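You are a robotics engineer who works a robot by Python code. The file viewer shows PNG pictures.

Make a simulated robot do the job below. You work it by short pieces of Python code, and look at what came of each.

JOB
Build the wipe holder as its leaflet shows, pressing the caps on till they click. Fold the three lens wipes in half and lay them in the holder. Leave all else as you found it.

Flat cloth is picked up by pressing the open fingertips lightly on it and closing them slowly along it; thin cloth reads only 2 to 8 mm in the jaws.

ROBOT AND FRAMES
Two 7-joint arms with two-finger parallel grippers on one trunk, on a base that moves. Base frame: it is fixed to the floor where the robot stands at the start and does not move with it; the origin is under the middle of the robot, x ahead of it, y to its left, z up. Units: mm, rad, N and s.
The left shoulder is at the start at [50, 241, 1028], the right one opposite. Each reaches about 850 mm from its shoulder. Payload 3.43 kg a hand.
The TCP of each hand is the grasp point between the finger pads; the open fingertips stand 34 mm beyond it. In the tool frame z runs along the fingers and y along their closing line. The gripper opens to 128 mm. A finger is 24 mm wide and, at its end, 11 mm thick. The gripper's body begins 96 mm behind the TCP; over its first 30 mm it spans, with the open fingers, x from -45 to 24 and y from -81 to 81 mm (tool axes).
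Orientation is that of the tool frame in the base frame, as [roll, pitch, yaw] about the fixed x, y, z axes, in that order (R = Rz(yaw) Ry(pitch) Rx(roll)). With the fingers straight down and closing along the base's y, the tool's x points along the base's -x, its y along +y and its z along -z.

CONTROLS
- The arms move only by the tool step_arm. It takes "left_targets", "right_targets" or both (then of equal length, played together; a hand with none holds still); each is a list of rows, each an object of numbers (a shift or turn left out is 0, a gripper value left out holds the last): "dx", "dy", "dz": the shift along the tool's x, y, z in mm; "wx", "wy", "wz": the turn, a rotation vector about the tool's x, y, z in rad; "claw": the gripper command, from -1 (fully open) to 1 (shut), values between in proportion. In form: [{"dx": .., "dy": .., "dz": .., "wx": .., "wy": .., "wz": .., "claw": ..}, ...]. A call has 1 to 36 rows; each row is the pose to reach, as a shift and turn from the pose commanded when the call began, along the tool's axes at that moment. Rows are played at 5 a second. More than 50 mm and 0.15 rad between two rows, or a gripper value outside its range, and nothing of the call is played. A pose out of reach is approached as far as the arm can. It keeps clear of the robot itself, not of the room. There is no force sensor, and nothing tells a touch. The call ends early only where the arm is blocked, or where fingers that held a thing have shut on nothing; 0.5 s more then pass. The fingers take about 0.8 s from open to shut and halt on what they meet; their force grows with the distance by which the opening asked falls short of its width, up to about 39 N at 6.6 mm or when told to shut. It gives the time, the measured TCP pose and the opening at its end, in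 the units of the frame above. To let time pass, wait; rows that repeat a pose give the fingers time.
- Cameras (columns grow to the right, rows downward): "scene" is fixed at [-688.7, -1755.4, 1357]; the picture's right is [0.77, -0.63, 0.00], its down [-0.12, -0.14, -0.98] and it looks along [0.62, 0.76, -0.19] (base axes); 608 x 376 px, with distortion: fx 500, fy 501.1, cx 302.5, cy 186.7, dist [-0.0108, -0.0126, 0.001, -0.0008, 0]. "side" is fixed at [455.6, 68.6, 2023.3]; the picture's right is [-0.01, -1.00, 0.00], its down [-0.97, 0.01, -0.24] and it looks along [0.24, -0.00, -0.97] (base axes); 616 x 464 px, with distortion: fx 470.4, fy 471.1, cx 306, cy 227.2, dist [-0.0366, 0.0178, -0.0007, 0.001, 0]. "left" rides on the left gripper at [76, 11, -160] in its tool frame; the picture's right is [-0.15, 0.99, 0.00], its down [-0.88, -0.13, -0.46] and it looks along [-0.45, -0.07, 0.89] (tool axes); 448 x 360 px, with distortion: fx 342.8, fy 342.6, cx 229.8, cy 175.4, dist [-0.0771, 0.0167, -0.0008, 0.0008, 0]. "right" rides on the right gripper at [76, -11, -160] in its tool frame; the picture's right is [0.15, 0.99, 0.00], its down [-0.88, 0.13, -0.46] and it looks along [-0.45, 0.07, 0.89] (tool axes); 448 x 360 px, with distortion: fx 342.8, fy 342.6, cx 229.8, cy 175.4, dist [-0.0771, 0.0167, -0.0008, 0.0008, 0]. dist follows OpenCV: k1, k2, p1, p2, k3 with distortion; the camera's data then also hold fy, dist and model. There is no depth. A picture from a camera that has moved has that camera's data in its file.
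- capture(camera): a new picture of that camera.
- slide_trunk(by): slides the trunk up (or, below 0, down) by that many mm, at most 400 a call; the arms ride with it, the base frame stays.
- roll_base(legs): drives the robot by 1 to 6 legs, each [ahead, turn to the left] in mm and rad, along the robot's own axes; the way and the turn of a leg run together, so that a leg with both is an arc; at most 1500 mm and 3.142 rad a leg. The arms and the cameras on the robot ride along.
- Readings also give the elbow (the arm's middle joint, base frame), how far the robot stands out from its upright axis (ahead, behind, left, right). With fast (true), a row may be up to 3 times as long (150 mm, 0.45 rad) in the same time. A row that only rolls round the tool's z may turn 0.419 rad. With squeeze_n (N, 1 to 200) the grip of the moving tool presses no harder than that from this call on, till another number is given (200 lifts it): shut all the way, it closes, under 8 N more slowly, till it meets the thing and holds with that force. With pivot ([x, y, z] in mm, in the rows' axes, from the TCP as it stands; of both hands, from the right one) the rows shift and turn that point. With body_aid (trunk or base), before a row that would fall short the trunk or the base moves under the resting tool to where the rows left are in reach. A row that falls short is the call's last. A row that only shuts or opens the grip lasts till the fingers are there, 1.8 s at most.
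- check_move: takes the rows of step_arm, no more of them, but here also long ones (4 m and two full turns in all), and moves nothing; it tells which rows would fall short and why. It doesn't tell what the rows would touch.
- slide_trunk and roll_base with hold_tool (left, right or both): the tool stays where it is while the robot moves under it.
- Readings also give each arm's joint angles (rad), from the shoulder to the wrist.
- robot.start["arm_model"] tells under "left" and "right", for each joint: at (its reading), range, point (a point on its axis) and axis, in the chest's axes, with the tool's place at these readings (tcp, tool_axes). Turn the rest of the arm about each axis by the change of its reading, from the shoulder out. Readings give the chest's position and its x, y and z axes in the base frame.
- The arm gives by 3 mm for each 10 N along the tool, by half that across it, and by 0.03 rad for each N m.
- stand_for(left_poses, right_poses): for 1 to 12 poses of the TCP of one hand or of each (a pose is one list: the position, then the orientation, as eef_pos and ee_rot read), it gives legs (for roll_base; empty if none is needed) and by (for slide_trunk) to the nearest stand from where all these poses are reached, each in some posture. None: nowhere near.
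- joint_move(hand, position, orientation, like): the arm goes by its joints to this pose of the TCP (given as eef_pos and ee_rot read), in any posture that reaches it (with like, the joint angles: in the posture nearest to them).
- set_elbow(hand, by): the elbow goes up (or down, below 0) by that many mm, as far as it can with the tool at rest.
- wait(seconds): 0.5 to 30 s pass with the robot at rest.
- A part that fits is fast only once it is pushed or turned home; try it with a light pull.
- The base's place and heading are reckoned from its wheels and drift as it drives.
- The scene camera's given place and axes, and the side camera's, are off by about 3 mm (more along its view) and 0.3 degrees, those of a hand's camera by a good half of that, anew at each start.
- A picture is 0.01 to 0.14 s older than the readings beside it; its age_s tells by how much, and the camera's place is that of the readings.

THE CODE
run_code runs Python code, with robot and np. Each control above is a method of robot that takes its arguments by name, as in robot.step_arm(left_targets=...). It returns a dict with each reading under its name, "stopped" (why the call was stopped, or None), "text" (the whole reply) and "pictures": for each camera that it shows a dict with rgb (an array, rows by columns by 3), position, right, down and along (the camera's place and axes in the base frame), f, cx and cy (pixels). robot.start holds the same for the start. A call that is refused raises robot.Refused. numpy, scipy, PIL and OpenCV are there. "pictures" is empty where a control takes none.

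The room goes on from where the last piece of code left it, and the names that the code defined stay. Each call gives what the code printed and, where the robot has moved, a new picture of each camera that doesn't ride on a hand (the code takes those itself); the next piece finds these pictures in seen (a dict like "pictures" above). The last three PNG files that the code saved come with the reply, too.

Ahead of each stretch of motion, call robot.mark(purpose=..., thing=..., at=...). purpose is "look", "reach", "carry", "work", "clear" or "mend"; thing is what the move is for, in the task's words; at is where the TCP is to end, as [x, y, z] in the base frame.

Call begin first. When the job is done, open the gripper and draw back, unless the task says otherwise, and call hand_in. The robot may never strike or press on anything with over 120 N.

Request:
begin()

```text
The code runs in /workdir/runs/start0.
time: 0.0
left_eef_pos: [269.0, 144.0, 1114.7]
left_ee_rot: [3.142, -0.002, 3.142]
left_grip_width: 128.0
left_joint angles: [2.7, 0.642, -1.765, 1.838, -0.569, 1.817, -1.908]
left_elbow: [164.0, 411.0, 1261.0]
right_eef_pos: [401.7, -181.3, 1085.2]
right_ee_rot: [-3.142, 0.002, -3.142]
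right_grip_width: 128.0
right_joint angles: [2.627, 0.555, -2.1, 1.562, -0.726, 1.723, -2.311]
right_elbow: [193.0, -390.0, 1261.0]
trunk travel left (down, up): [-199.0, 202.0]
robot x, y, heading: [-4.4, -2.4, -0.003]
stands out: [450.0, 280.0, 480.0, 460.0]
chest position: [0.0, 0.0, 1028.2]
chest axes: [[1.0, 0.0, 0.0], [0.0, 1.0, 0.0], [0.0, 0.0, 1.0]]
at 0 s; pictures: scene, side
```

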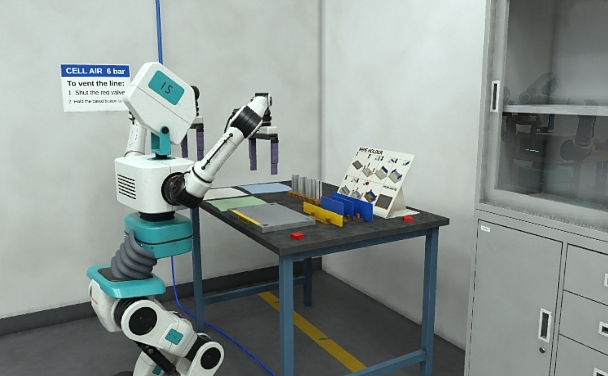

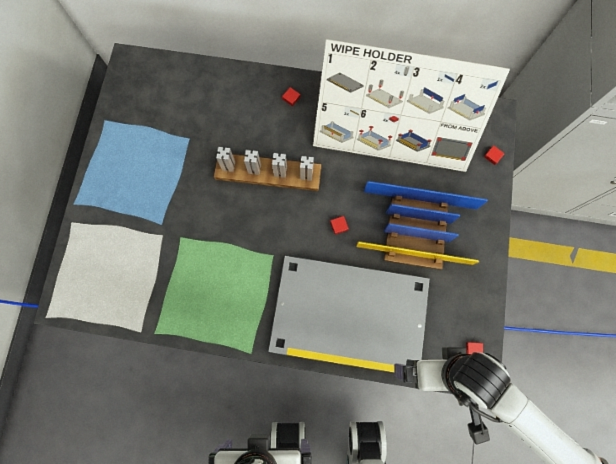

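```python
import cv2, json
from PIL import Image
print(robot.start.keys())
for k,v in robot.start.items():
    if k not in ('pictures',): print(k, v)
P=robot.start['pictures']
for k,v in P.items():
    print(k,{a:b for a,b in v.items() if a!='rgb'})
def save(img,name,box=None,s=3):
    im=Image.fromarray(np.asarray(img).astype(np.uint8))
    if box: im=im.crop(box)
    im=im.resize((int(im.width*s),int(im.height*s)),Image.LANCZOS)
    im.save(name)
save(P['side']['rgb'],'a.png',(300,30,520,180),6)
save(P['side']['rgb'],'b.png',(190,130,520,400),4)
save(P['scene']['rgb'],'c.png',(180,130,460,270),5)
```

```text
dict_keys(['stopped', 'text', 'time', 'left_eef_pos', 'left_ee_rot', 'left_grip_width', 'left_joint angles', 'left_elbow', 'right_eef_pos', 'right_ee_rot', 'right_grip_width', 'right_joint angles', 'right_elbow', 'trunk travel left (down, up)', 'robot x, y, heading', 'stands out', 'chest position', 'chest axes', 'pictures', 'arm_model'])
stopped None
text time: 0.0
left_eef_pos: [269.0, 144.0, 1114.7]
left_ee_rot: [3.142, -0.002, 3.142]
left_grip_width: 128.0
left_joint angles: [2.7, 0.642, -1.765, 1.838, -0.569, 1.817, -1.908]
left_elbow: [164.0, 411.0, 1261.0]
right_eef_pos: [401.7, -181.3, 1085.2]
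right_ee_rot: [-3.142, 0.002, -3.142]
right_grip_width: 128.0
right_joint angles: [2.627, 0.555, -2.1, 1.562, -0.726, 1.723, -2.311]
right_elbow: [193.0, -390.0, 1261.0]
trunk travel left (down, up): [-199.0, 202.0]
robot x, y, heading: [-4.4, -2.4, -0.003]
stands out: [450.0, 280.0, 480.0, 460.0]
chest position: [0.0, 0.0, 1028.2]
chest axes: [[1.0, 0.0, 0.0], [0.0, 1.0, 0.0], [0.0, 0.0, 1.0]]
time 0.0
left_eef_pos [269.0, 144.0, 1114.7]
left_ee_rot [3.142, -0.002, 3.142]
left_grip_width 128.0
left_joint angles [2.7, 0.642, -1.765, 1.838, -0.569, 1.817, -1.908]
left_elbow [164.0, 411.0, 1261.0]
right_eef_pos [401.7, -181.3, 1085.2]
right_ee_rot [-3.142, 0.002, -3.142]
right_grip_width 128.0
right_joint angles [2.627, 0.555, -2.1, 1.562, -0.726, 1.723, -2.311]
right_elbow [193.0, -390.0, 1261.0]
trunk travel left (down, up) [-199.0, 202.0]
robot x, y, heading [-4.4, -2.4, -0.003]
stands out [450.0, 280.0, 480.0, 460.0]
chest position [0.0, 0.0, 1028.2]
chest axes [[1.0, 0.0, 0.0], [0.0, 1.0, 0.0], [0.0, 0.0, 1.0]]
arm_model {'left': {'at': [2.7002, 0.64315, -1.76453, 1.83801, -0.56863, 1.81671, -1.90677], 'range': [[-1.15192, 2.96706], [-0.40143, 2.56563], [-2.56563, 2.56563], [0.03491, 2.51327], [-2.86234, 2.86234], [-2.00713, 2.00713], [-3.00197, 3.00197]], 'point': [[50.0, 176.8, 0.0], [50.0, 241.2, 0.0], [81.8, 296.9, 67.3], [164.5, 411.3, 233.3], [204.0, 330.8, 273.0], [269.3, 144.0, 322.5], [269.2, 144.0, 267.5]], 'axis': [[0.0, -1.0, 0.0], [-0.9042, 0.0, 0.4272], [-0.3418, -0.5997, -0.7236], [0.838, 0.154, -0.5235], [-0.32, 0.9157, -0.2429], [0.9441, 0.3296, -0.0014], [0.0015, 0.0, 1.0]], 'slides': [False, False, False, False, False, False, False], 'tcp': [269.0, 144.0, 86.5], 'tool_axes': [[-1.0, 0.0001, 0.0015], [0.0001, 1.0, 0.0], [-0.0015, 0.0, -1.0]]}, 'right':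 {'at': [2.6269, 0.55414, -2.1005, 1.56259, -0.72693, 1.72264, -2.31099], 'range': [[-1.15192, 2.96706], [-0.40143, 2.56563], [-2.56563, 2.56563], [0.03491, 2.51327], [-2.86234, 2.86234], [-2.00713, 2.00713], [-3.00197, 3.00197]], 'point': [[50.0, -176.7, 0.0], [50.0, -241.1, 0.0], [88.9, -290.1, 68.8], [193.0, -389.6, 232.4], [265.3, -330.2, 261.8], [401.3, -181.4, 293.0], [401.4, -181.4, 238.0]], 'axis': [[0.0, -1.0, 0.0], [0.8705, 0.0, -0.4922], [0.4186, -0.5262, 0.7402], [-0.6203, 0.4296, 0.6562], [0.6668, 0.7295, 0.1528], [-0.738, 0.6747, -0.0007], [0.0015, 0.0006, -1.0]], 'slides': [False, False, False, False, False, False, False], 'tcp': [401.7, -181.3, 57.0], 'tool_axes': [[-1.0, 0.0003, -0.0015], [0.0003, 1.0, 0.0006], [0.0015, 0.0006, -1.0]]}}
scene {'position': array([ -688.7, -1755.4,  1357. ]), 'right': array([ 0.7727, -0.6348,  0.    ]), 'down': array([-0.119 , -0.1449, -0.9823]), 'along': array([ 0.6235,  0.759 , -0.1875]), 'f': 500.0, 'cx': 302.5, 'cy': 186.7, 'fy': 501.1, 'dist': array([-0.0108, -0.0126,  0.001 , -0.0008,  0.    ]), 'model': 'radial', 'age_s': 0.076}
right {'position': array([ 325.9, -192.9, 1245. ]), 'right': array([-0.1461,  0.9893,  0.0012]), 'down': array([0.8803, 0.1294, 0.4565]), 'along': array([ 0.4515,  0.0677, -0.8897]), 'f': 342.8, 'cx': 229.8, 'cy': 175.4, 'fy': 342.6, 'dist': array([-0.0771,  0.0167, -0.0008,  0.0008,  0.    ]), 'model': 'radial', 'age_s': 0.046}
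left {'position': array([ 193.6,  154.7, 1274.6]), 'right': array([1.464e-01, 9.892e-01, 2.000e-04]), 'down': array([ 0.8817, -0.1306,  0.4534]), 'along': array([ 0.4486, -0.0663, -0.8913]), 'f': 342.8, 'cx': 229.8, 'cy': 175.4, 'fy': 342.6, 'dist': array([-0.0771,  0.0167, -0.0008,  0.0008,  0.    ]), 'model': 'radial', 'age_s': 0.047}
side {'position': array([ 455.6,   68.6, 2023.3]), 'right': array([-0.0087, -1.    ,  0.    ]), 'down': array([-0.9716,  0.0085, -0.2364]), 'along': array([ 0.2364, -0.0021, -0.9716]), 'f': 470.4, 'cx': 306.0, 'cy': 227.2, 'fy': 471.1, 'dist': array([-0.0366,  0.0178, -0.0007,  0.001 ,  0.    ]), 'model': 'radial', 'age_s': 0.093}
at 0 s; pictures: a.png, b.png, c.png
```

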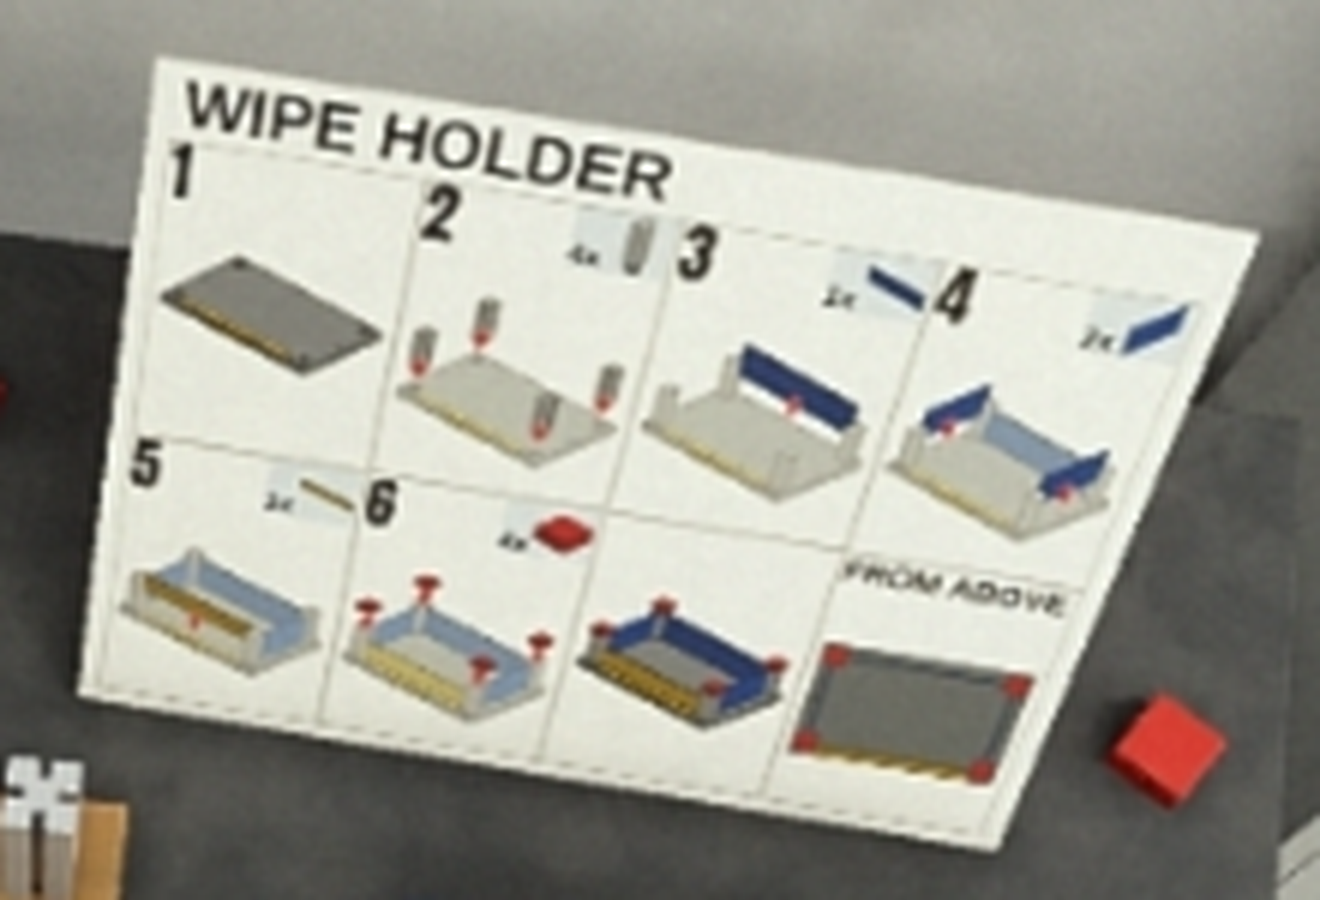

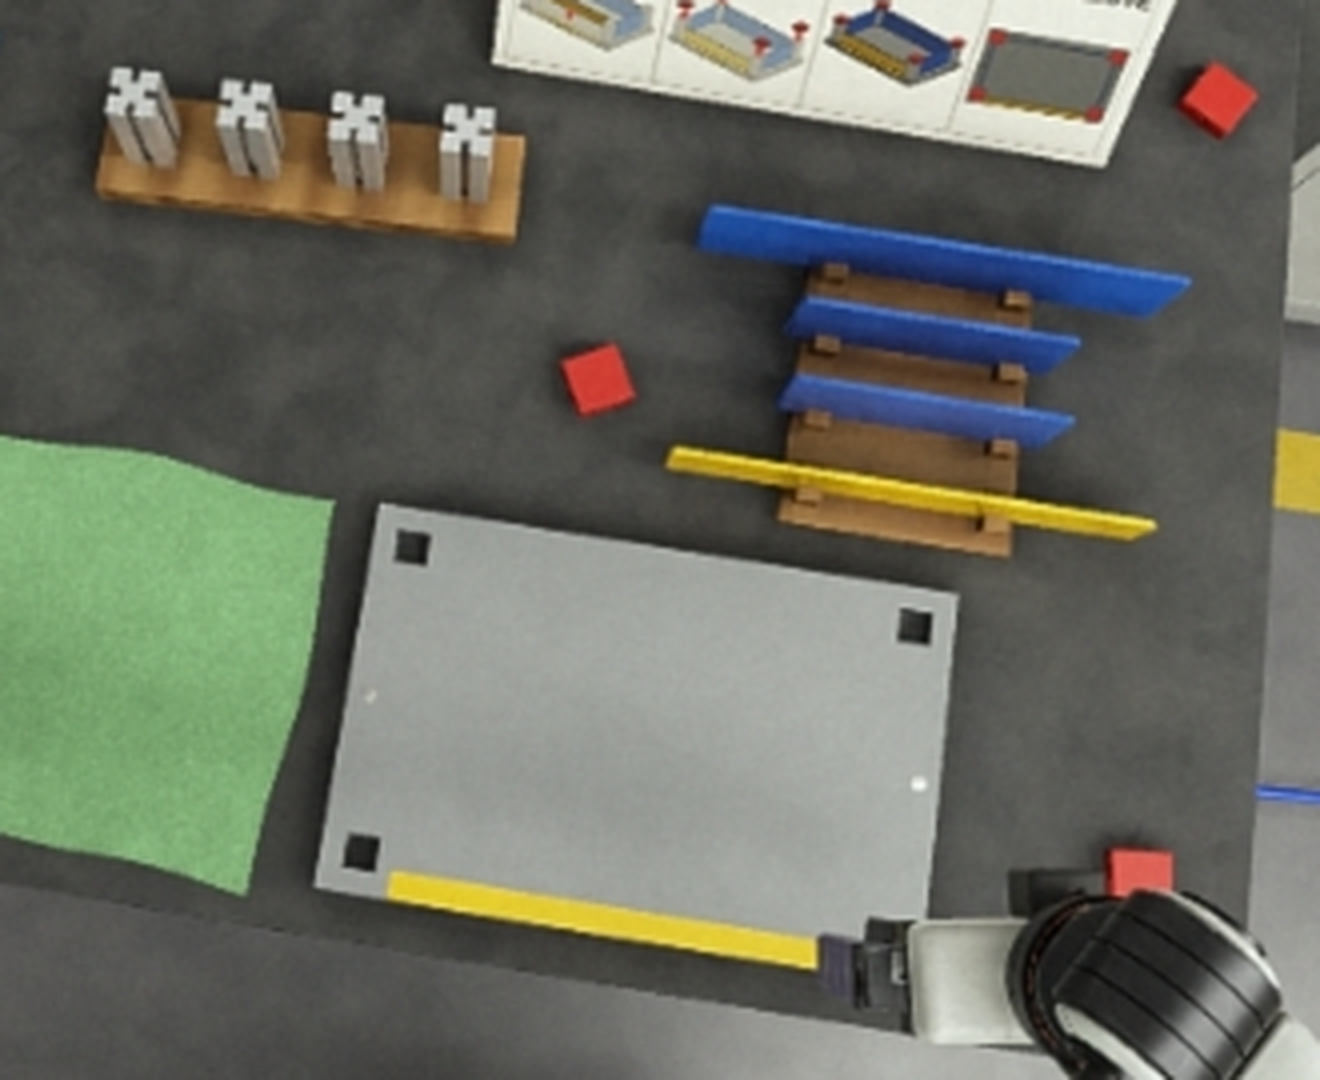

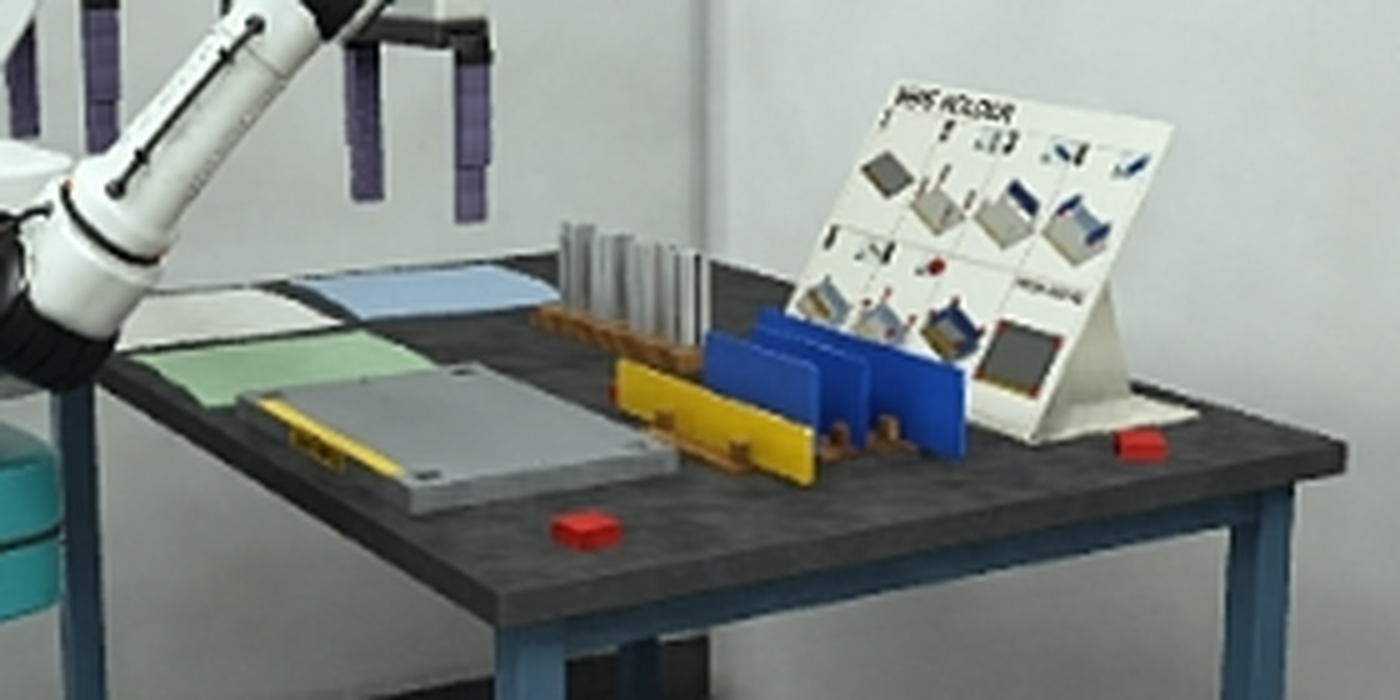

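```python
save(P['left']['rgb'],'a.png',None,2.5)
save(P['right']['rgb'],'b.png',None,2.5)
save(P['side']['rgb'],'c.png',None,2.2)
```

```text
at 0 s; pictures: a.png, b.png, c.png
```

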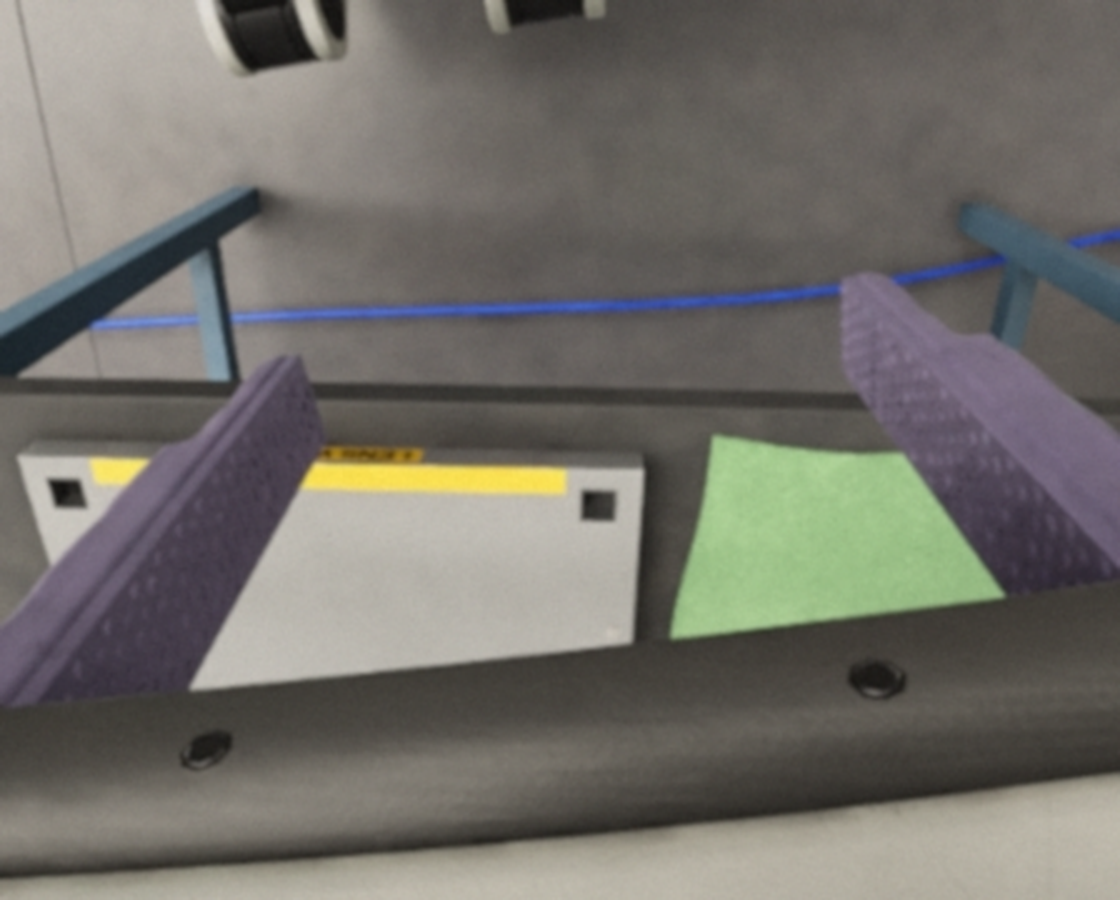

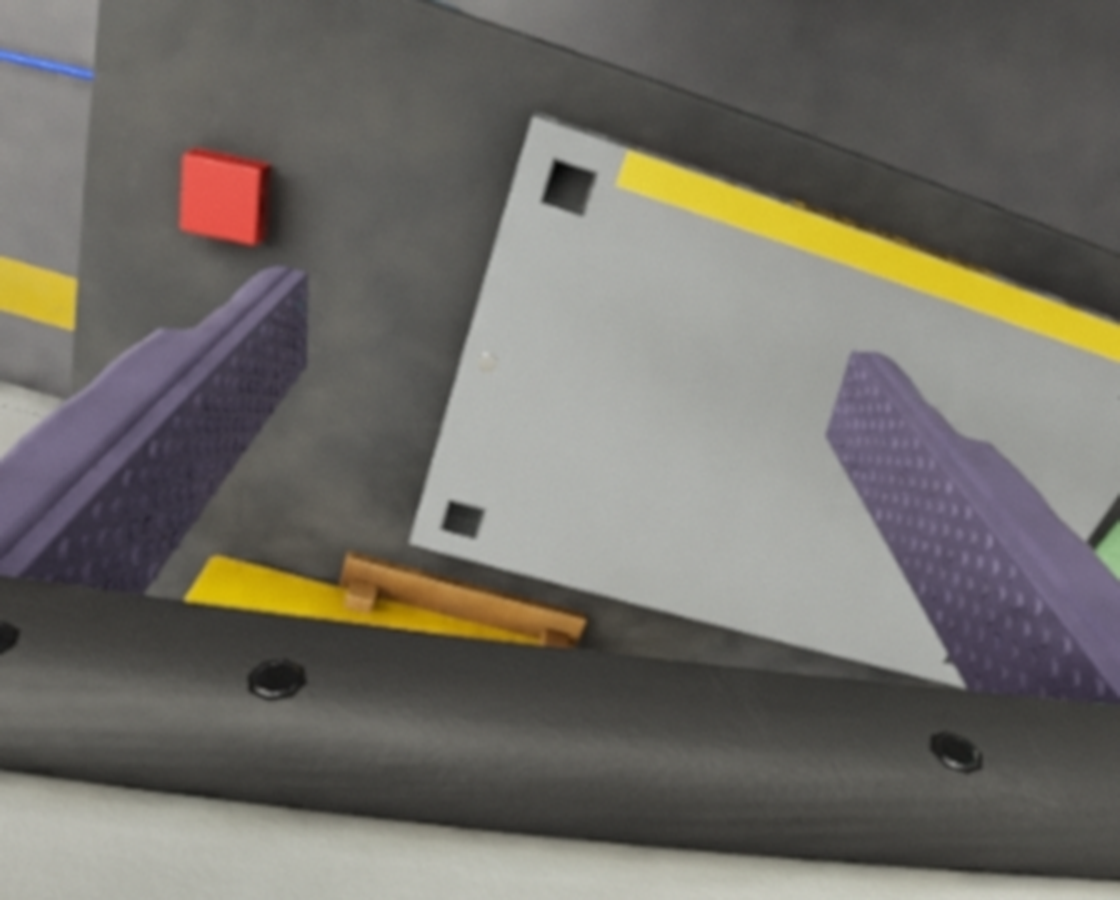

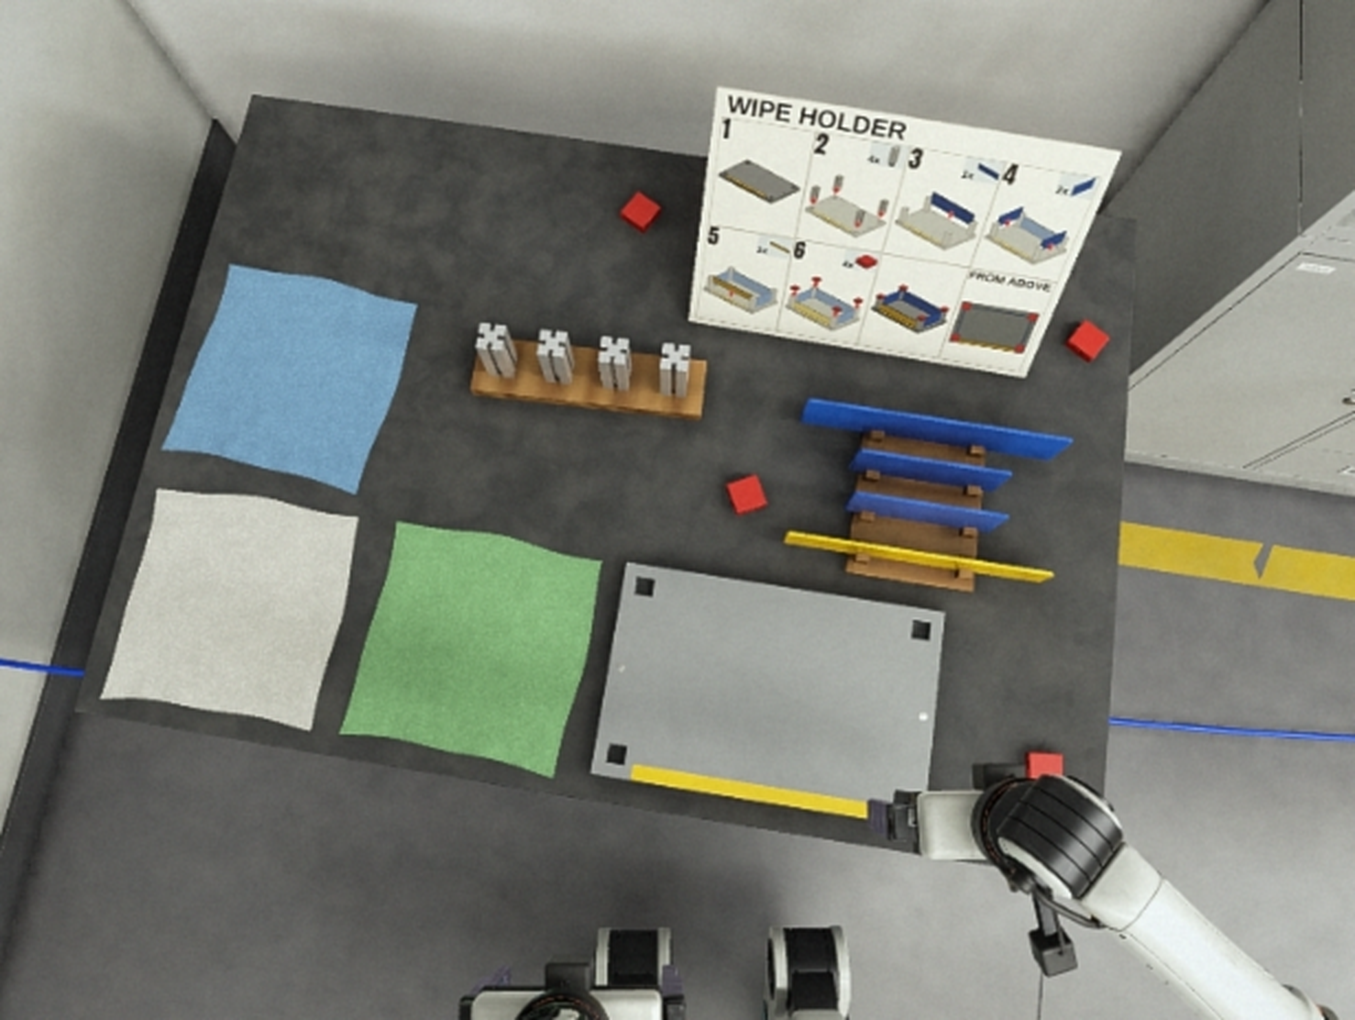

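```python
from scipy.spatial.transform import Rotation as Rot
from scipy.optimize import least_squares
def Kd(c):
    return np.array([[c['f'],0,c['cx']],[0,c['fy'],c['cy']],[0,0,1.]]), np.array(c['dist'],float)
def Rc(c):
    R=np.array([c['right'],c['down'],c['along']],float)
    u,s,vt=np.linalg.svd(R); return u@vt
def ray(c,uv):
    K,d=Kd(c)
    p=cv2.undistortPoints(np.array([[uv]],float),K,d)[0,0]
    v=Rc(c).T@np.array([p[0],p[1],1.])
    return np.array(c['position'],float), v/np.linalg.norm(v)
def onz(c,uv,z):
    o,v=ray(c,uv); return o+v*(z-o[2])/v[2]
def proj(c,X):
    K,d=Kd(c); X=np.atleast_2d(np.array(X,float))
    Y=(X-np.array(c['position']))@Rc(c).T
    p,_=cv2.projectPoints(Y,np.zeros(3),np.zeros(3),K,d)
    return p.reshape(-1,2)
def tri(obs):
    A=np.zeros((3,3));b=np.zeros(3)
    for c,uv in obs:
        o,v=ray(c,uv);M=np.eye(3)-np.outer(v,v);A+=M;b+=M@o
    X=np.linalg.solve(A,b)
    return X,[np.round(proj(c,X)[0]-uv,1) for c,uv in obs]
np.set_printoptions(precision=2,suppress=True,linewidth=150)
def up(u,v,box,s): # pixel in an enlarged crop -> pixel coordinates
    return ((u+.5)/s-.5+box[0],(v+.5)/s-.5+box[1])
S=P['side'];SC=P['scene'];L=P['left'];R_=P['right']
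b1=(190,130);b2=(180,130);b0=(0,0)
print('hole FL',tri([(S,up(361,852,b1,4)),(L,up(598,505,b0,2.5))]))
print('hole FR',tri([(R_,up(569,187,b0,2.5)),(L,up(68,493,b0,2.5)),(SC,up(427,475,b2,5))]))
print('hole BR',tri([(R_,up(462,519,b0,2.5)),(S,up(914,627,b1,4)),(SC,up(636,446,b2,5))]))
print('hole BL',tri([(S,up(412,548,b1,4)),(SC,up(462,372,b2,5))]))
print('green corner',tri([(S,up(246,893,b1,4)),(L,up(714,434,b0,2.5))]))
print('cap FR',tri([(R_,up(222,198,b0,2.5)),(SC,up(586,520,b2,5))]))
print('cap BR',tri([(S,up(1218,97,b1,4)),(SC,up(1140,437,b2,5))]))
print('yellow R top',tri([(S,up(1156,524,b1,4)),(SC,up(812,430,b2,5))]))
print('yellow L top',tri([(S,up(674,450,b1,4)),(SC,up(620,360,b2,5))]))
print('blue R top',tri([(S,up(1189,281,b1,4)),(SC,up(964,369,b2,5))]))
print('blue L top',tri([(S,up(712,208,b1,4)),(SC,up(764,310,b2,5))]))
print('s1 R top',tri([(S,up(1074,419,b1,4)),(SC,up(817,367,b2,5))]))
print('s1 L top',tri([(S,up(797,377,b1,4)),(SC,up(709,332,b2,5))]))
print('post R top',tri([(S,up(470,123,b1,4)),(SC,up(692,250,b2,5))]))
print('post L top',tri([(S,up(135,88,b1,4)),(SC,up(578,224,b2,5))]))
```

```text
hole FL (array([453.25, 131.01, 847.54]), [array([0.5, 0.1]), array([0.9, 0.1])])
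hole FR (array([ 404.17, -186.34,  840.71]), [array([-2.1,  2. ]), array([0.1, 0.5]), array([-1. ,  0.2])])
hole BR (array([ 591.41, -217.71,  839.25]), [array([-0.2,  0.4]), array([ 1. , -1.4]), array([-1.1,  0.3])])
hole BL (array([644.59,  98.59, 839.37]), [array([ 0.9, -1.4]), array([-0.9,  0.1])])
green corner (array([429.2 , 203.62, 823.62]), [array([0.4, 0. ]), array([ 0.7, -0. ])])
cap FR (array([ 433.82, -350.13,  834.56]), [array([-1.9,  2.5]), array([-0.9,  0.4])])
cap BR (array([ 950.13, -451.76,  833.52]), [array([ 1.5, -1.6]), array([-1.2,  0.6])])
yellow R top (array([ 650.09, -365.45,  871.92]), [array([ 1.2, -1.5]), array([-1.1,  0.4])])
yellow L top (array([699.9 , -66.49, 870.88]), [array([ 1. , -1.4]), array([-0.9,  0.2])])
blue R top (array([ 798.16, -389.54,  903.66]), [array([ 1.4, -1.6]), array([-1.1,  0.5])])
blue L top (array([849.4 , -93.03, 900.81]), [array([ 1.2, -1.6]), array([-1. ,  0.4])])
s1 R top (array([ 709.94, -308.7 ,  904.54]), [array([ 1.1, -1.4]), array([-1. ,  0.4])])
s1 L top (array([ 739.06, -140.79,  902.74]), [array([ 1.2, -1.7]), array([-1.1,  0.3])])
post R top (array([895.  ,  59.48, 931.36]), [array([ 1. , -1.4]), array([-0.8,  0.3])])
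post L top (array([920.87, 269.32, 928.05]), [array([ 0.8, -1.1]), array([-0.6,  0.1])])
at 0 s; pictures: none, as the robot has not moved
```

```python
def sp(u,v): return up(u,v,(0,0),2.2)
ZT=820
pts={'tabFL':(sp(78,709),ZT),'tabBL':(sp(252,95),ZT),'tabBR':(sp(1137,218),ZT),'tabF':(sp(900,851),ZT),'tabR':(sp(1108,740),ZT),
'capBack':(sp(641,210),835),'capBR':(sp(1088,340),835),'capMid':(sp(746,494),835),'capFR':(sp(1045,768),835),
'blue1':(sp(230,265),ZT),'blue2':(sp(417,304),ZT),'blue3':(sp(356,493),ZT),'blue4':(sp(163,448),ZT),
'wh1':(sp(157,489),ZT),'wh2':(sp(358,517),ZT),'wh3':(sp(310,730),ZT),'wh4':(sp(100,697),ZT),
'gr1':(sp(397,521),ZT),'gr2':(sp(602,561),ZT),'gr3':(sp(553,776),ZT),'gr4':(sp(341,733),ZT),
'leafL':(sp(689,321),ZT),'leafR':(sp(1025,376),ZT),
'p1':(up(135,88,b1,4),930),'p2':(up(246,100,b1,4),930),'p3':(up(358,111,b1,4),930),'p4':(up(470,123,b1,4),930),
'hFL':(up(361,852,b1,4),840),'hBL':(up(412,548,b1,4),840),'hBR':(up(914,627,b1,4),840),
'plBL':(up(380,503,b1,4),840),'plBR':(up(959,595,b1,4),840),'plFL':(up(315,886,b1,4),840)}
th=np.radians(-9.0); RT=Rot.from_euler('z',th).as_matrix()
for k,(uv,z) in pts.items():
    X=onz(S,uv,z); print(k,X,RT.T@X)
print('leaf top L',tri([(S,sp(717,88)),(SC,up(897,80,b2,5))]))
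print('leaf top R',tri([(S,sp(1120,152)),(SC,up(1174,125,b2,5))]))
print('tab BR',tri([(S,sp(1137,218)),(SC,up(1347,440,b2,5))]))
save(SC['rgb'],'a.png',(60,50,340,376),3.5)
```

```text
tabFL [506.53 756.69 820.  ] [381.92 826.61 820.  ]
tabBL [1310.29  625.84  820.  ] [1196.26  823.1   820.  ]
tabBR [1117.87 -535.31  820.  ] [1187.84 -353.84  820.  ]
tabF [ 345.68 -181.67  820.  ] [ 369.85 -125.36  820.  ]
tabR [ 463.09 -426.44  820.  ] [ 524.09 -348.74  820.  ]
capBack [1124.52  104.56  835.  ] [1094.32  279.18  835.  ]
capBR [ 943.63 -446.83  835.  ] [1001.91 -293.71  835.  ]
capMid [751.8  -19.45 835.  ] [745.58  98.39 835.  ]
capFR [ 433.43 -346.16  835.  ] [ 482.25 -274.09  835.  ]
blue1 [1062.24  630.73  820.  ] [950.5  789.13 820.  ]
blue2 [1005.3   387.32  820.  ] [932.34 539.81 820.  ]
blue3 [760.82 448.51 820.  ] [681.29 562.01 820.  ]
blue4 [819.47 690.27 820.  ] [701.4  809.97 820.  ]
wh1 [767.83 692.01 820.  ] [650.12 803.61 820.  ]
wh2 [731.21 444.22 820.  ] [652.72 553.14 820.  ]
wh3 [482.24 484.36 820.  ] [400.53 553.84 820.  ]
wh4 [520.12 732.45 820.  ] [399.14 804.79 820.  ]
gr1 [725.95 396.99 820.  ] [654.9  505.67 820.  ]
gr2 [675.63 151.43 820.  ] [643.62 255.26 820.  ]
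gr3 [430.14 205.14 820.  ] [392.76 269.9  820.  ]
gr4 [478.77 448.45 820.  ] [402.72 517.82 820.  ]
leafL [978.73  45.05 820.  ] [959.63 197.6  820.  ]
leafR [ 902.67 -369.7   820.  ] [ 949.39 -223.94  820.  ]
p1 [917.09 270.75 930.  ] [863.45 410.89 930.  ]
p2 [908.36 201.25 930.  ] [865.7  340.87 930.  ]
p3 [900.37 131.48 930.  ] [868.71 270.71 930.  ]
p4 [891.78  62.01 930.  ] [871.1  200.75 930.  ]
hFL [453.47 132.67 840.  ] [427.13 201.97 840.  ]
hBL [640.95 100.93 840.  ] [617.27 199.95 840.  ]
hBR [ 587.88 -214.79  840.  ] [ 614.24 -120.18  840.  ]
plBL [670.06 121.28 840.  ] [642.84 224.61 840.  ]
plBR [ 607.75 -244.59  840.  ] [ 638.53 -146.51  840.  ]
plFL [433.45 160.69 840.  ] [402.97 226.52 840.  ]
leaf top L (array([1129.37,   14.75, 1084.28]), [array([ 1.4, -2. ]), array([-0.9,  0.5])])
leaf top R (array([1050.68, -397.42, 1084.94]), [array([ 1.4, -1.5]), array([-0.8,  0.6])])
tab BR (array([1122.17, -539.55,  820.28]), [array([ 1.3, -1.4]), array([-1. ,  0.6])])
at 0 s; pictures: a.png
```

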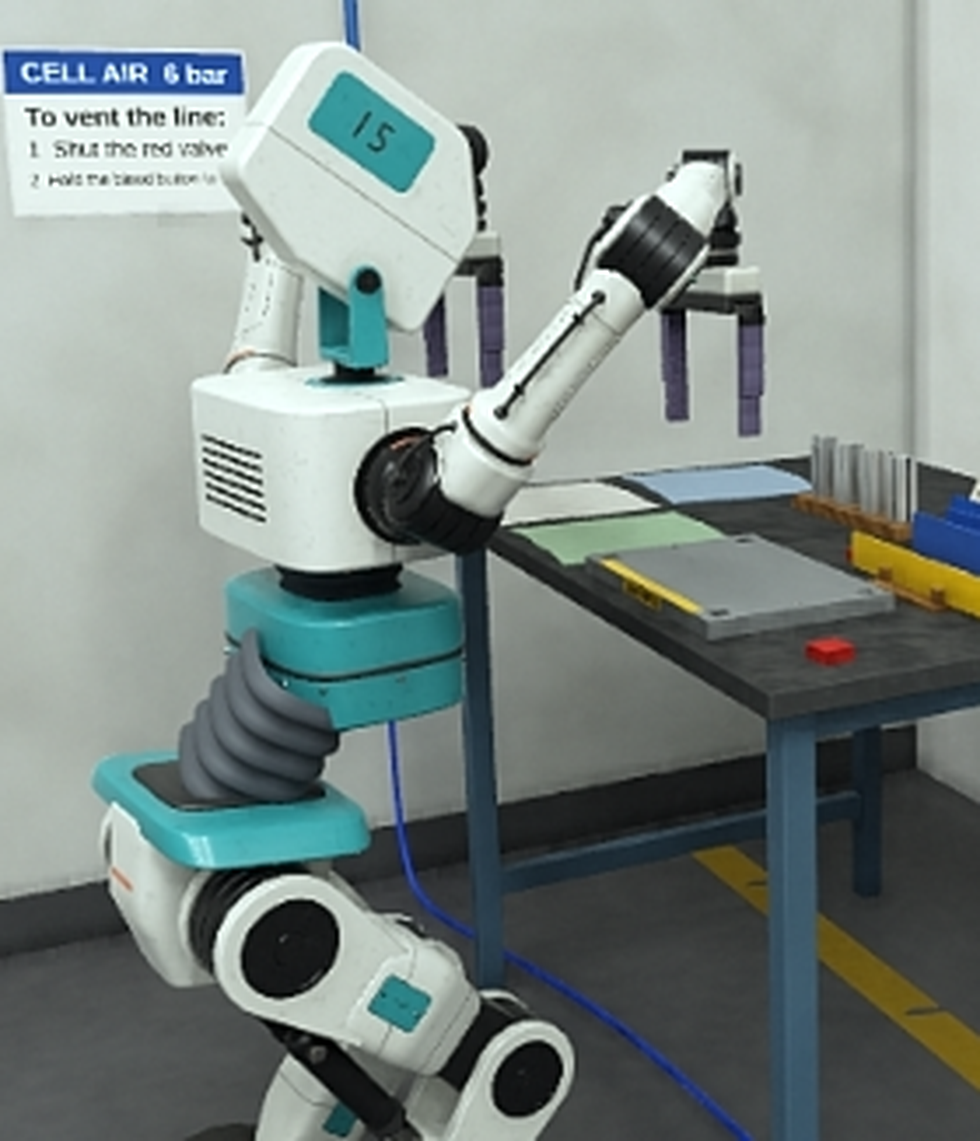

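```python
def ony(c,uv,y):
    o,v=ray(c,uv); return o+v*(y-o[1])/v[1]
b3=(60,50)
for n,(u,v),ys in [('waist front',(463,650),(-110,-80,-50)),('waist top front',(458,595),(-110,-80)),('waist bottom front',(460,705),(-110,-80)),('waist back-left',(227,610),(50,80,110)),
  ('pelvis teal front',(370,830),(-110,-80)),('knee',(575,1075),(-130,-90,-50)),('knee c',(527,1077),(-130,-110)),('hip c',(290,947),(-150,-130)),('chest back right',(275,480),(-150,-120)),('chest back left',(193,480),(150,120)),('thigh top',(440,945),(-120,-90)),('head front',(475,230),(-80,-50)),
  ]:
    print(n,[ony(SC,up(u,v,b3,3.5),y) for y in ys])
print('knee R',tri([(S,sp(808,928)),(SC,up(570,1060,b3,3.5))]))
for uv in [(0,301),(37,305),(505,327),(615,335)]: print('hose',onz(S,uv,5))
for uv in [(100,325),(500,311),(830,292),(1110,238)]: print('hose',onz(L,up(*uv,(0,0),2.5),5))
print('leg FL',onz(L,up(965,215,(0,0),2.5),0),'leg FR',onz(L,up(255,200,(0,0),2.5),0))
print('table corner FR', onz(SC,up(500,597,b2,5),820), 'apron', ony(SC,up(570,645,b2,5),-385))
AM=robot.start['arm_model']
def fk_chest(h,q,full=False):
    m=AM[h]; R=np.eye(3); t=np.zeros(3); pts=[]; axs=[]
    for i in range(7):
        a=np.array(m['axis'][i]);a=a/np.linalg.norm(a);p=np.array(m['point'][i])
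        pts.append(R@p+t); axs.append(R@a)
        Ri=Rot.from_rotvec(a*(q[i]-m['at'][i])).as_matrix()
        t=R@(p-Ri@p)+t; R=R@Ri
    T=np.array(m['tool_axes']).T
    if full: return R@np.array(m['tcp'])+t, R@T, np.array(pts), np.array(axs)
    return R@np.array(m['tcp'])+t, R@T
q=np.array(AM['left']['at']);
for q4 in (0.035,0.3,0.5,0.8):
    q[3]=q4; p,Rr,pp,aa=fk_chest('left',q,True); print(q4,np.linalg.norm(pp[5]-pp[1]))
print(fk_chest('left',np.zeros(7),True))
```

```text
waist front [array([ 131.13, -110.  ,  831.33]), array([146.08, -80.  , 821.74]), array([161.03, -50.  , 812.16])]
waist top front [array([ 128.09, -110.  ,  891.92]), array([142.98, -80.  , 883.44])]
waist bottom front [array([ 124.91, -110.  ,  771.79]), array([139.74, -80.  , 761.12])]
waist back-left [array([-59.77,  50.  , 874.47]), array([-49.32,  80.  , 866.45]), array([-38.87, 110.  , 858.44])]
pelvis teal front [array([  16.91, -110.  ,  658.79]), array([ 29.77, -80.  , 646.06])]
knee [array([ 238.22, -130.  ,  310.87]), array([261.03, -90.  , 285.12]), array([283.84, -50.  , 259.38])]
knee c [array([ 176.88, -130.  ,  330.46]), array([ 187.53, -110.  ,  317.83])]
hip c [array([ -90.21, -150.  ,  575.96]), array([ -82.76, -130.  ,  566.23])]
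chest back right [array([ -75.7 , -150.  , 1045.82]), array([ -64.24, -120.  , 1040.01])]
chest back left [array([-52.3 , 150.  , 998.78]), array([ -62.32,  120.  , 1004.42])]
thigh top [array([  84.26, -120.  ,  513.91]), array([ 98.44, -90.  , 498.45])]
head front [array([ 180.03,  -80.  , 1270.12]), array([ 195.58,  -50.  , 1268.56])]
knee R (array([ 206.15, -142.18,  346.09]), [array([ 2.4, -4.6]), array([-4.3,  0. ])])
hose [ 630.33 1388.17    5.  ]
hose [ 612.76 1223.58    5.  ]
hose [ 505.53 -772.55    5.  ]
hose [  465.53 -1238.83     5.  ]
hose [ 519.66 -659.58    5.  ]
hose [595.1  -22.28   5.  ]
hose [638.29 485.62   5.  ]
hose [611.28 918.49   5.  ]
leg FL [547.72 692.65   0.  ] leg FR [ 371.77 -351.71    0.  ]
table corner FR [ 305.82 -419.71  820.  ] apron [ 395.02 -385.    756.53]
0.035 610.5414040052677
0.3 609.0748394500089
0.5 600.8913673390078
0.8 577.4040599974514
(array([  50.17,  241.14, -845.93]), array([[-1., -0., -0.],
       [-0.,  1., -0.],
       [ 0., -0., -1.]]), array([[  50.  ,  176.8 ,    0.  ],
       [  50.  ,  241.2 ,    0.  ],
       [  50.  ,  241.13,  -92.97],
       [  70.04,  241.1 , -309.95],
       [  50.04,  241.17, -405.95],
       [  50.1 ,  241.14, -609.93],
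       [  50.1 ,  241.15, -664.93]]), array([[ 0., -1.,  0.],
       [ 1.,  0.,  0.],
       [-0.,  0.,  1.],
       [ 0., -1.,  0.],
       [-0.,  0.,  1.],
       [ 0., -1.,  0.],
       [ 0.,  0.,  1.]]))
at 0 s; pictures: none, as the robot has not moved
```

```python
TH=np.radians(-9.6); RT=Rot.from_euler('z',TH).as_matrix()
def Rz(a): return Rot.from_euler('z',a).as_matrix()
def Ry(a): return Rot.from_euler('y',a).as_matrix()
def Rx(a): return Rot.from_euler('x',a).as_matrix()
R0=np.diag([-1.,1,-1])
def ori(yaw_deg,tilt_deg=0,side_deg=0):
    # yaw: heading of the tool's -x (deg); tilt: fingers lean towards that heading
    return Rz(np.radians(yaw_deg))@Ry(-np.radians(tilt_deg))@Rx(np.radians(side_deg))@R0
def rows_for(p0,R0_,poses):
    rows=[]
    for t in poses:
        p,R=t[0],t[1]
        d=R0_.T@(np.array(p,float)-p0); w=Rot.from_matrix(R0_.T@R).as_rotvec()
        r=dict(dx=float(d[0]),dy=float(d[1]),dz=float(d[2]),wx=float(w[0]),wy=float(w[1]),wz=float(w[2]))
        if len(t)>2 and t[2] is not None: r['claw']=float(t[2])
        rows.append(r)
    return rows
def pose_of(r,h):
    return np.array(r[h+'_eef_pos'],float), Rot.from_euler('xyz',r[h+'_ee_rot']).as_matrix()
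CMD={h:pose_of(robot.start,h) for h in ('left','right')}
LAST=robot.start
def ik(h,p,R,q0,w=0.0):
    rg=np.array(AM[h]['range']); lo,hi=rg[:,0]+0.03,rg[:,1]-0.03
    q0=np.clip(q0,lo+1e-4,hi-1e-4)
    def f(q):
        pp,RR=fk_chest(h,q)
        return np.r_[pp-p,200*Rot.from_matrix(RR@R.T).as_rotvec(),0.3*(q-q0)]
    s=least_squares(f,q0,bounds=(lo,hi),max_nfev=60)
    return s.x,np.linalg.norm(s.fun[:6])
def to_chest(stand,p,R):
    u,v,hd,z=stand; Q=Rz(np.radians(hd))
    return Q.T@(np.array(p,float)-[u,v,z]), Q.T@R
def virt_check(h,stand,poses):
    # poses in the table frame, for a robot standing at stand; mapped onto the robot as it stands now
    cp=np.array(LAST['chest position']); ca=np.array(LAST['chest axes']).T
    ps=[]
    for p,R in poses:
        a,b=to_chest(stand,p,R); ps.append((cp+ca@a,ca@b))
    r=robot.check_move(**{h+'_targets':rows_for(*CMD[h],ps)})
    return r['text']
st=(150,20,-10,1200)
print(virt_check('left',st,[((862,350,990),ori(0,25)),((862,350,915),ori(0,25)),((862,350,990),ori(0,25)),((615,206,990),ori(0,25)),((615,206,915),ori(0,25))]))
print(virt_check('left',st,[((615,206,990),ori(0,25)),((425,206,990),ori(-90,25)),((425,206,915),ori(-90,25))]))
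print(virt_check('left',st,[((615,206,990),ori(0,25)),((425,-114,990),ori(-90,25)),((425,-114,915),ori(-90,25))]))
```

```text
every row is in reach
left hand would fall short: row 2, 3 (row 2: joint 4 at its end (1 is at the shoulder); short by 122.0 mm and 0.995 rad; the last pose is in reach with the trunk moved by 50.0 mm; with body_aid the robot looks for a place from which the rows are in reach)
every row is in reach
at 0 s; pictures: scene, side
```

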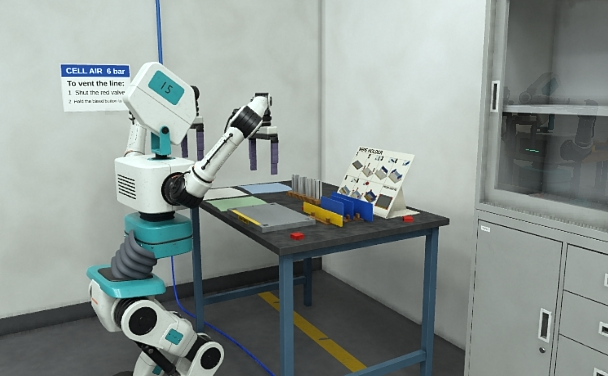

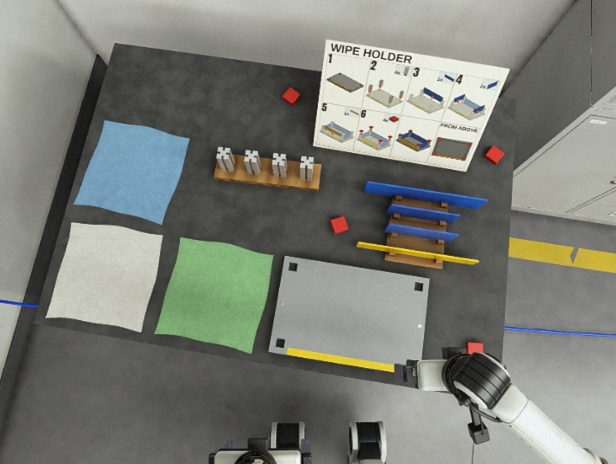

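```python
import itertools,time
def wrist_d(h,st,p,R):
    a,b=to_chest(st,p,R); w=a-b[:,2]*236
    return np.linalg.norm(w-np.array([50,241 if h=='left' else -241,0])), w
res=[]
for u,v,hd,z,t in itertools.product((80,110,140,170,200),(0,20,50),(-20,-10,0,9.6),(980,1028,1100,1230),(0,15,20,25,30,35)):
    st=(u,v,hd,z)
    far=max(wrist_d('left',st,(a,b,zz),ori(0,t))[0] for a,b in ((859,420),(869,210)) for zz in (915,990))
    far=max(far,wrist_d('left',st,(615,-114,990),ori(0,t))[0])
    near=[min(wrist_d('left',st,(425,206,zz),ori(y,t))[0] for zz in (915,990)) for y in (0,-90,90)]
    if far<592 and max(near[:2])>235: res.append((t,st,round(far),np.round(near)))
res.sort(key=lambda r:r[0])
for r in res[:50]: print(r)
```

```text
(25, (110, 50, -20, 980), 588, array([180., 242., 283.]))
(25, (140, 0, -20, 980), 578, array([159., 236., 239.]))
(25, (140, 50, -10, 980), 591, array([191., 246., 299.]))
(25, (200, 0, 0, 980), 584, array([170., 239., 266.]))
(30, (80, 0, -20, 1100), 580, array([100., 245., 248.]))
(30, (80, 0, -20, 1230), 582, array([104., 247., 250.]))
(30, (80, 20, -20, 1028), 589, array([136., 253., 274.]))
(30, (80, 20, -20, 1100), 573, array([102., 236., 259.]))
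(30, (80, 20, -20, 1230), 575, array([106., 238., 260.]))
(30, (80, 50, -20, 1028), 580, array([144., 243., 290.]))
(30, (110, 0, -20, 980), 585, array([155., 259., 262.]))
(30, (110, 0, -20, 1028), 569, array([114., 237., 240.]))
(30, (110, 0, -10, 1100), 581, array([110., 244., 265.]))
(30, (110, 0, -10, 1230), 583, array([114., 246., 267.]))
(30, (110, 20, -20, 980), 578, array([157., 251., 272.]))
(30, (110, 20, -10, 1028), 590, array([146., 253., 290.]))
(30, (110, 20, -10, 1100), 574, array([116., 237., 276.]))
(30, (110, 20, -10, 1230), 577, array([120., 239., 278.]))
(30, (110, 50, -20, 980), 569, array([164., 241., 289.]))
(30, (110, 50, -10, 1028), 582, array([158., 246., 308.]))
(30, (140, 0, -20, 980), 559, array([144., 238., 242.]))
(30, (140, 0, -10, 980), 585, array([160., 257., 277.]))
(30, (140, 0, 0, 1100), 587, array([124., 250., 281.]))
(30, (140, 0, 0, 1230), 590, array([127., 252., 283.]))
(30, (140, 20, -10, 980), 579, array([164., 250., 288.]))
(30, (140, 20, 0, 1100), 581, array([131., 244., 292.]))
(30, (140, 20, 0, 1230), 584, array([134., 246., 294.]))
(30, (140, 50, -10, 980), 571, array([175., 243., 306.]))
(30, (140, 50, 0, 1028), 591, array([171., 254., 324.]))
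(30, (140, 50, 0, 1100), 575, array([146., 238., 311.]))
(30, (140, 50, 0, 1230), 578, array([149., 240., 313.]))
(30, (170, 0, -10, 980), 559, array([148., 235., 257.]))
(30, (170, 0, 0, 980), 591, array([168., 261., 291.]))
(30, (170, 0, 0, 1028), 575, array([131., 239., 272.]))
(30, (170, 20, 0, 980), 585, array([173., 256., 302.]))
(30, (170, 20, 9.6, 1100), 590, array([143., 253., 304.]))
(30, (170, 50, 0, 980), 578, array([185., 250., 320.]))
(30, (170, 50, 9.6, 1100), 586, array([158., 248., 323.]))
(30, (170, 50, 9.6, 1230), 589, array([160., 250., 324.]))
(30, (200, 0, 0, 980), 565, array([155., 239., 271.]))
(30, (200, 0, 9.6, 1028), 584, array([140., 247., 283.]))
(30, (200, 20, 9.6, 1028), 578, array([147., 242., 294.]))
(30, (200, 50, 9.6, 980), 589, array([193., 259., 331.]))
(30, (200, 50, 9.6, 1028), 573, array([161., 236., 313.]))
(35, (80, 0, -20, 980), 592, array([151., 283., 287.]))
(35, (80, 0, -20, 1028), 577, array([114., 265., 269.]))
(35, (80, 0, -20, 1100), 562, array([ 81., 253., 257.]))
(35, (80, 0, -20, 1230), 569, array([ 93., 257., 261.]))
(35, (80, 0, -10, 1100), 591, array([121., 278., 299.]))
(35, (80, 20, -20, 980), 585, array([153., 275., 297.]))
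at 0 s; pictures: none, as the robot has not moved
```

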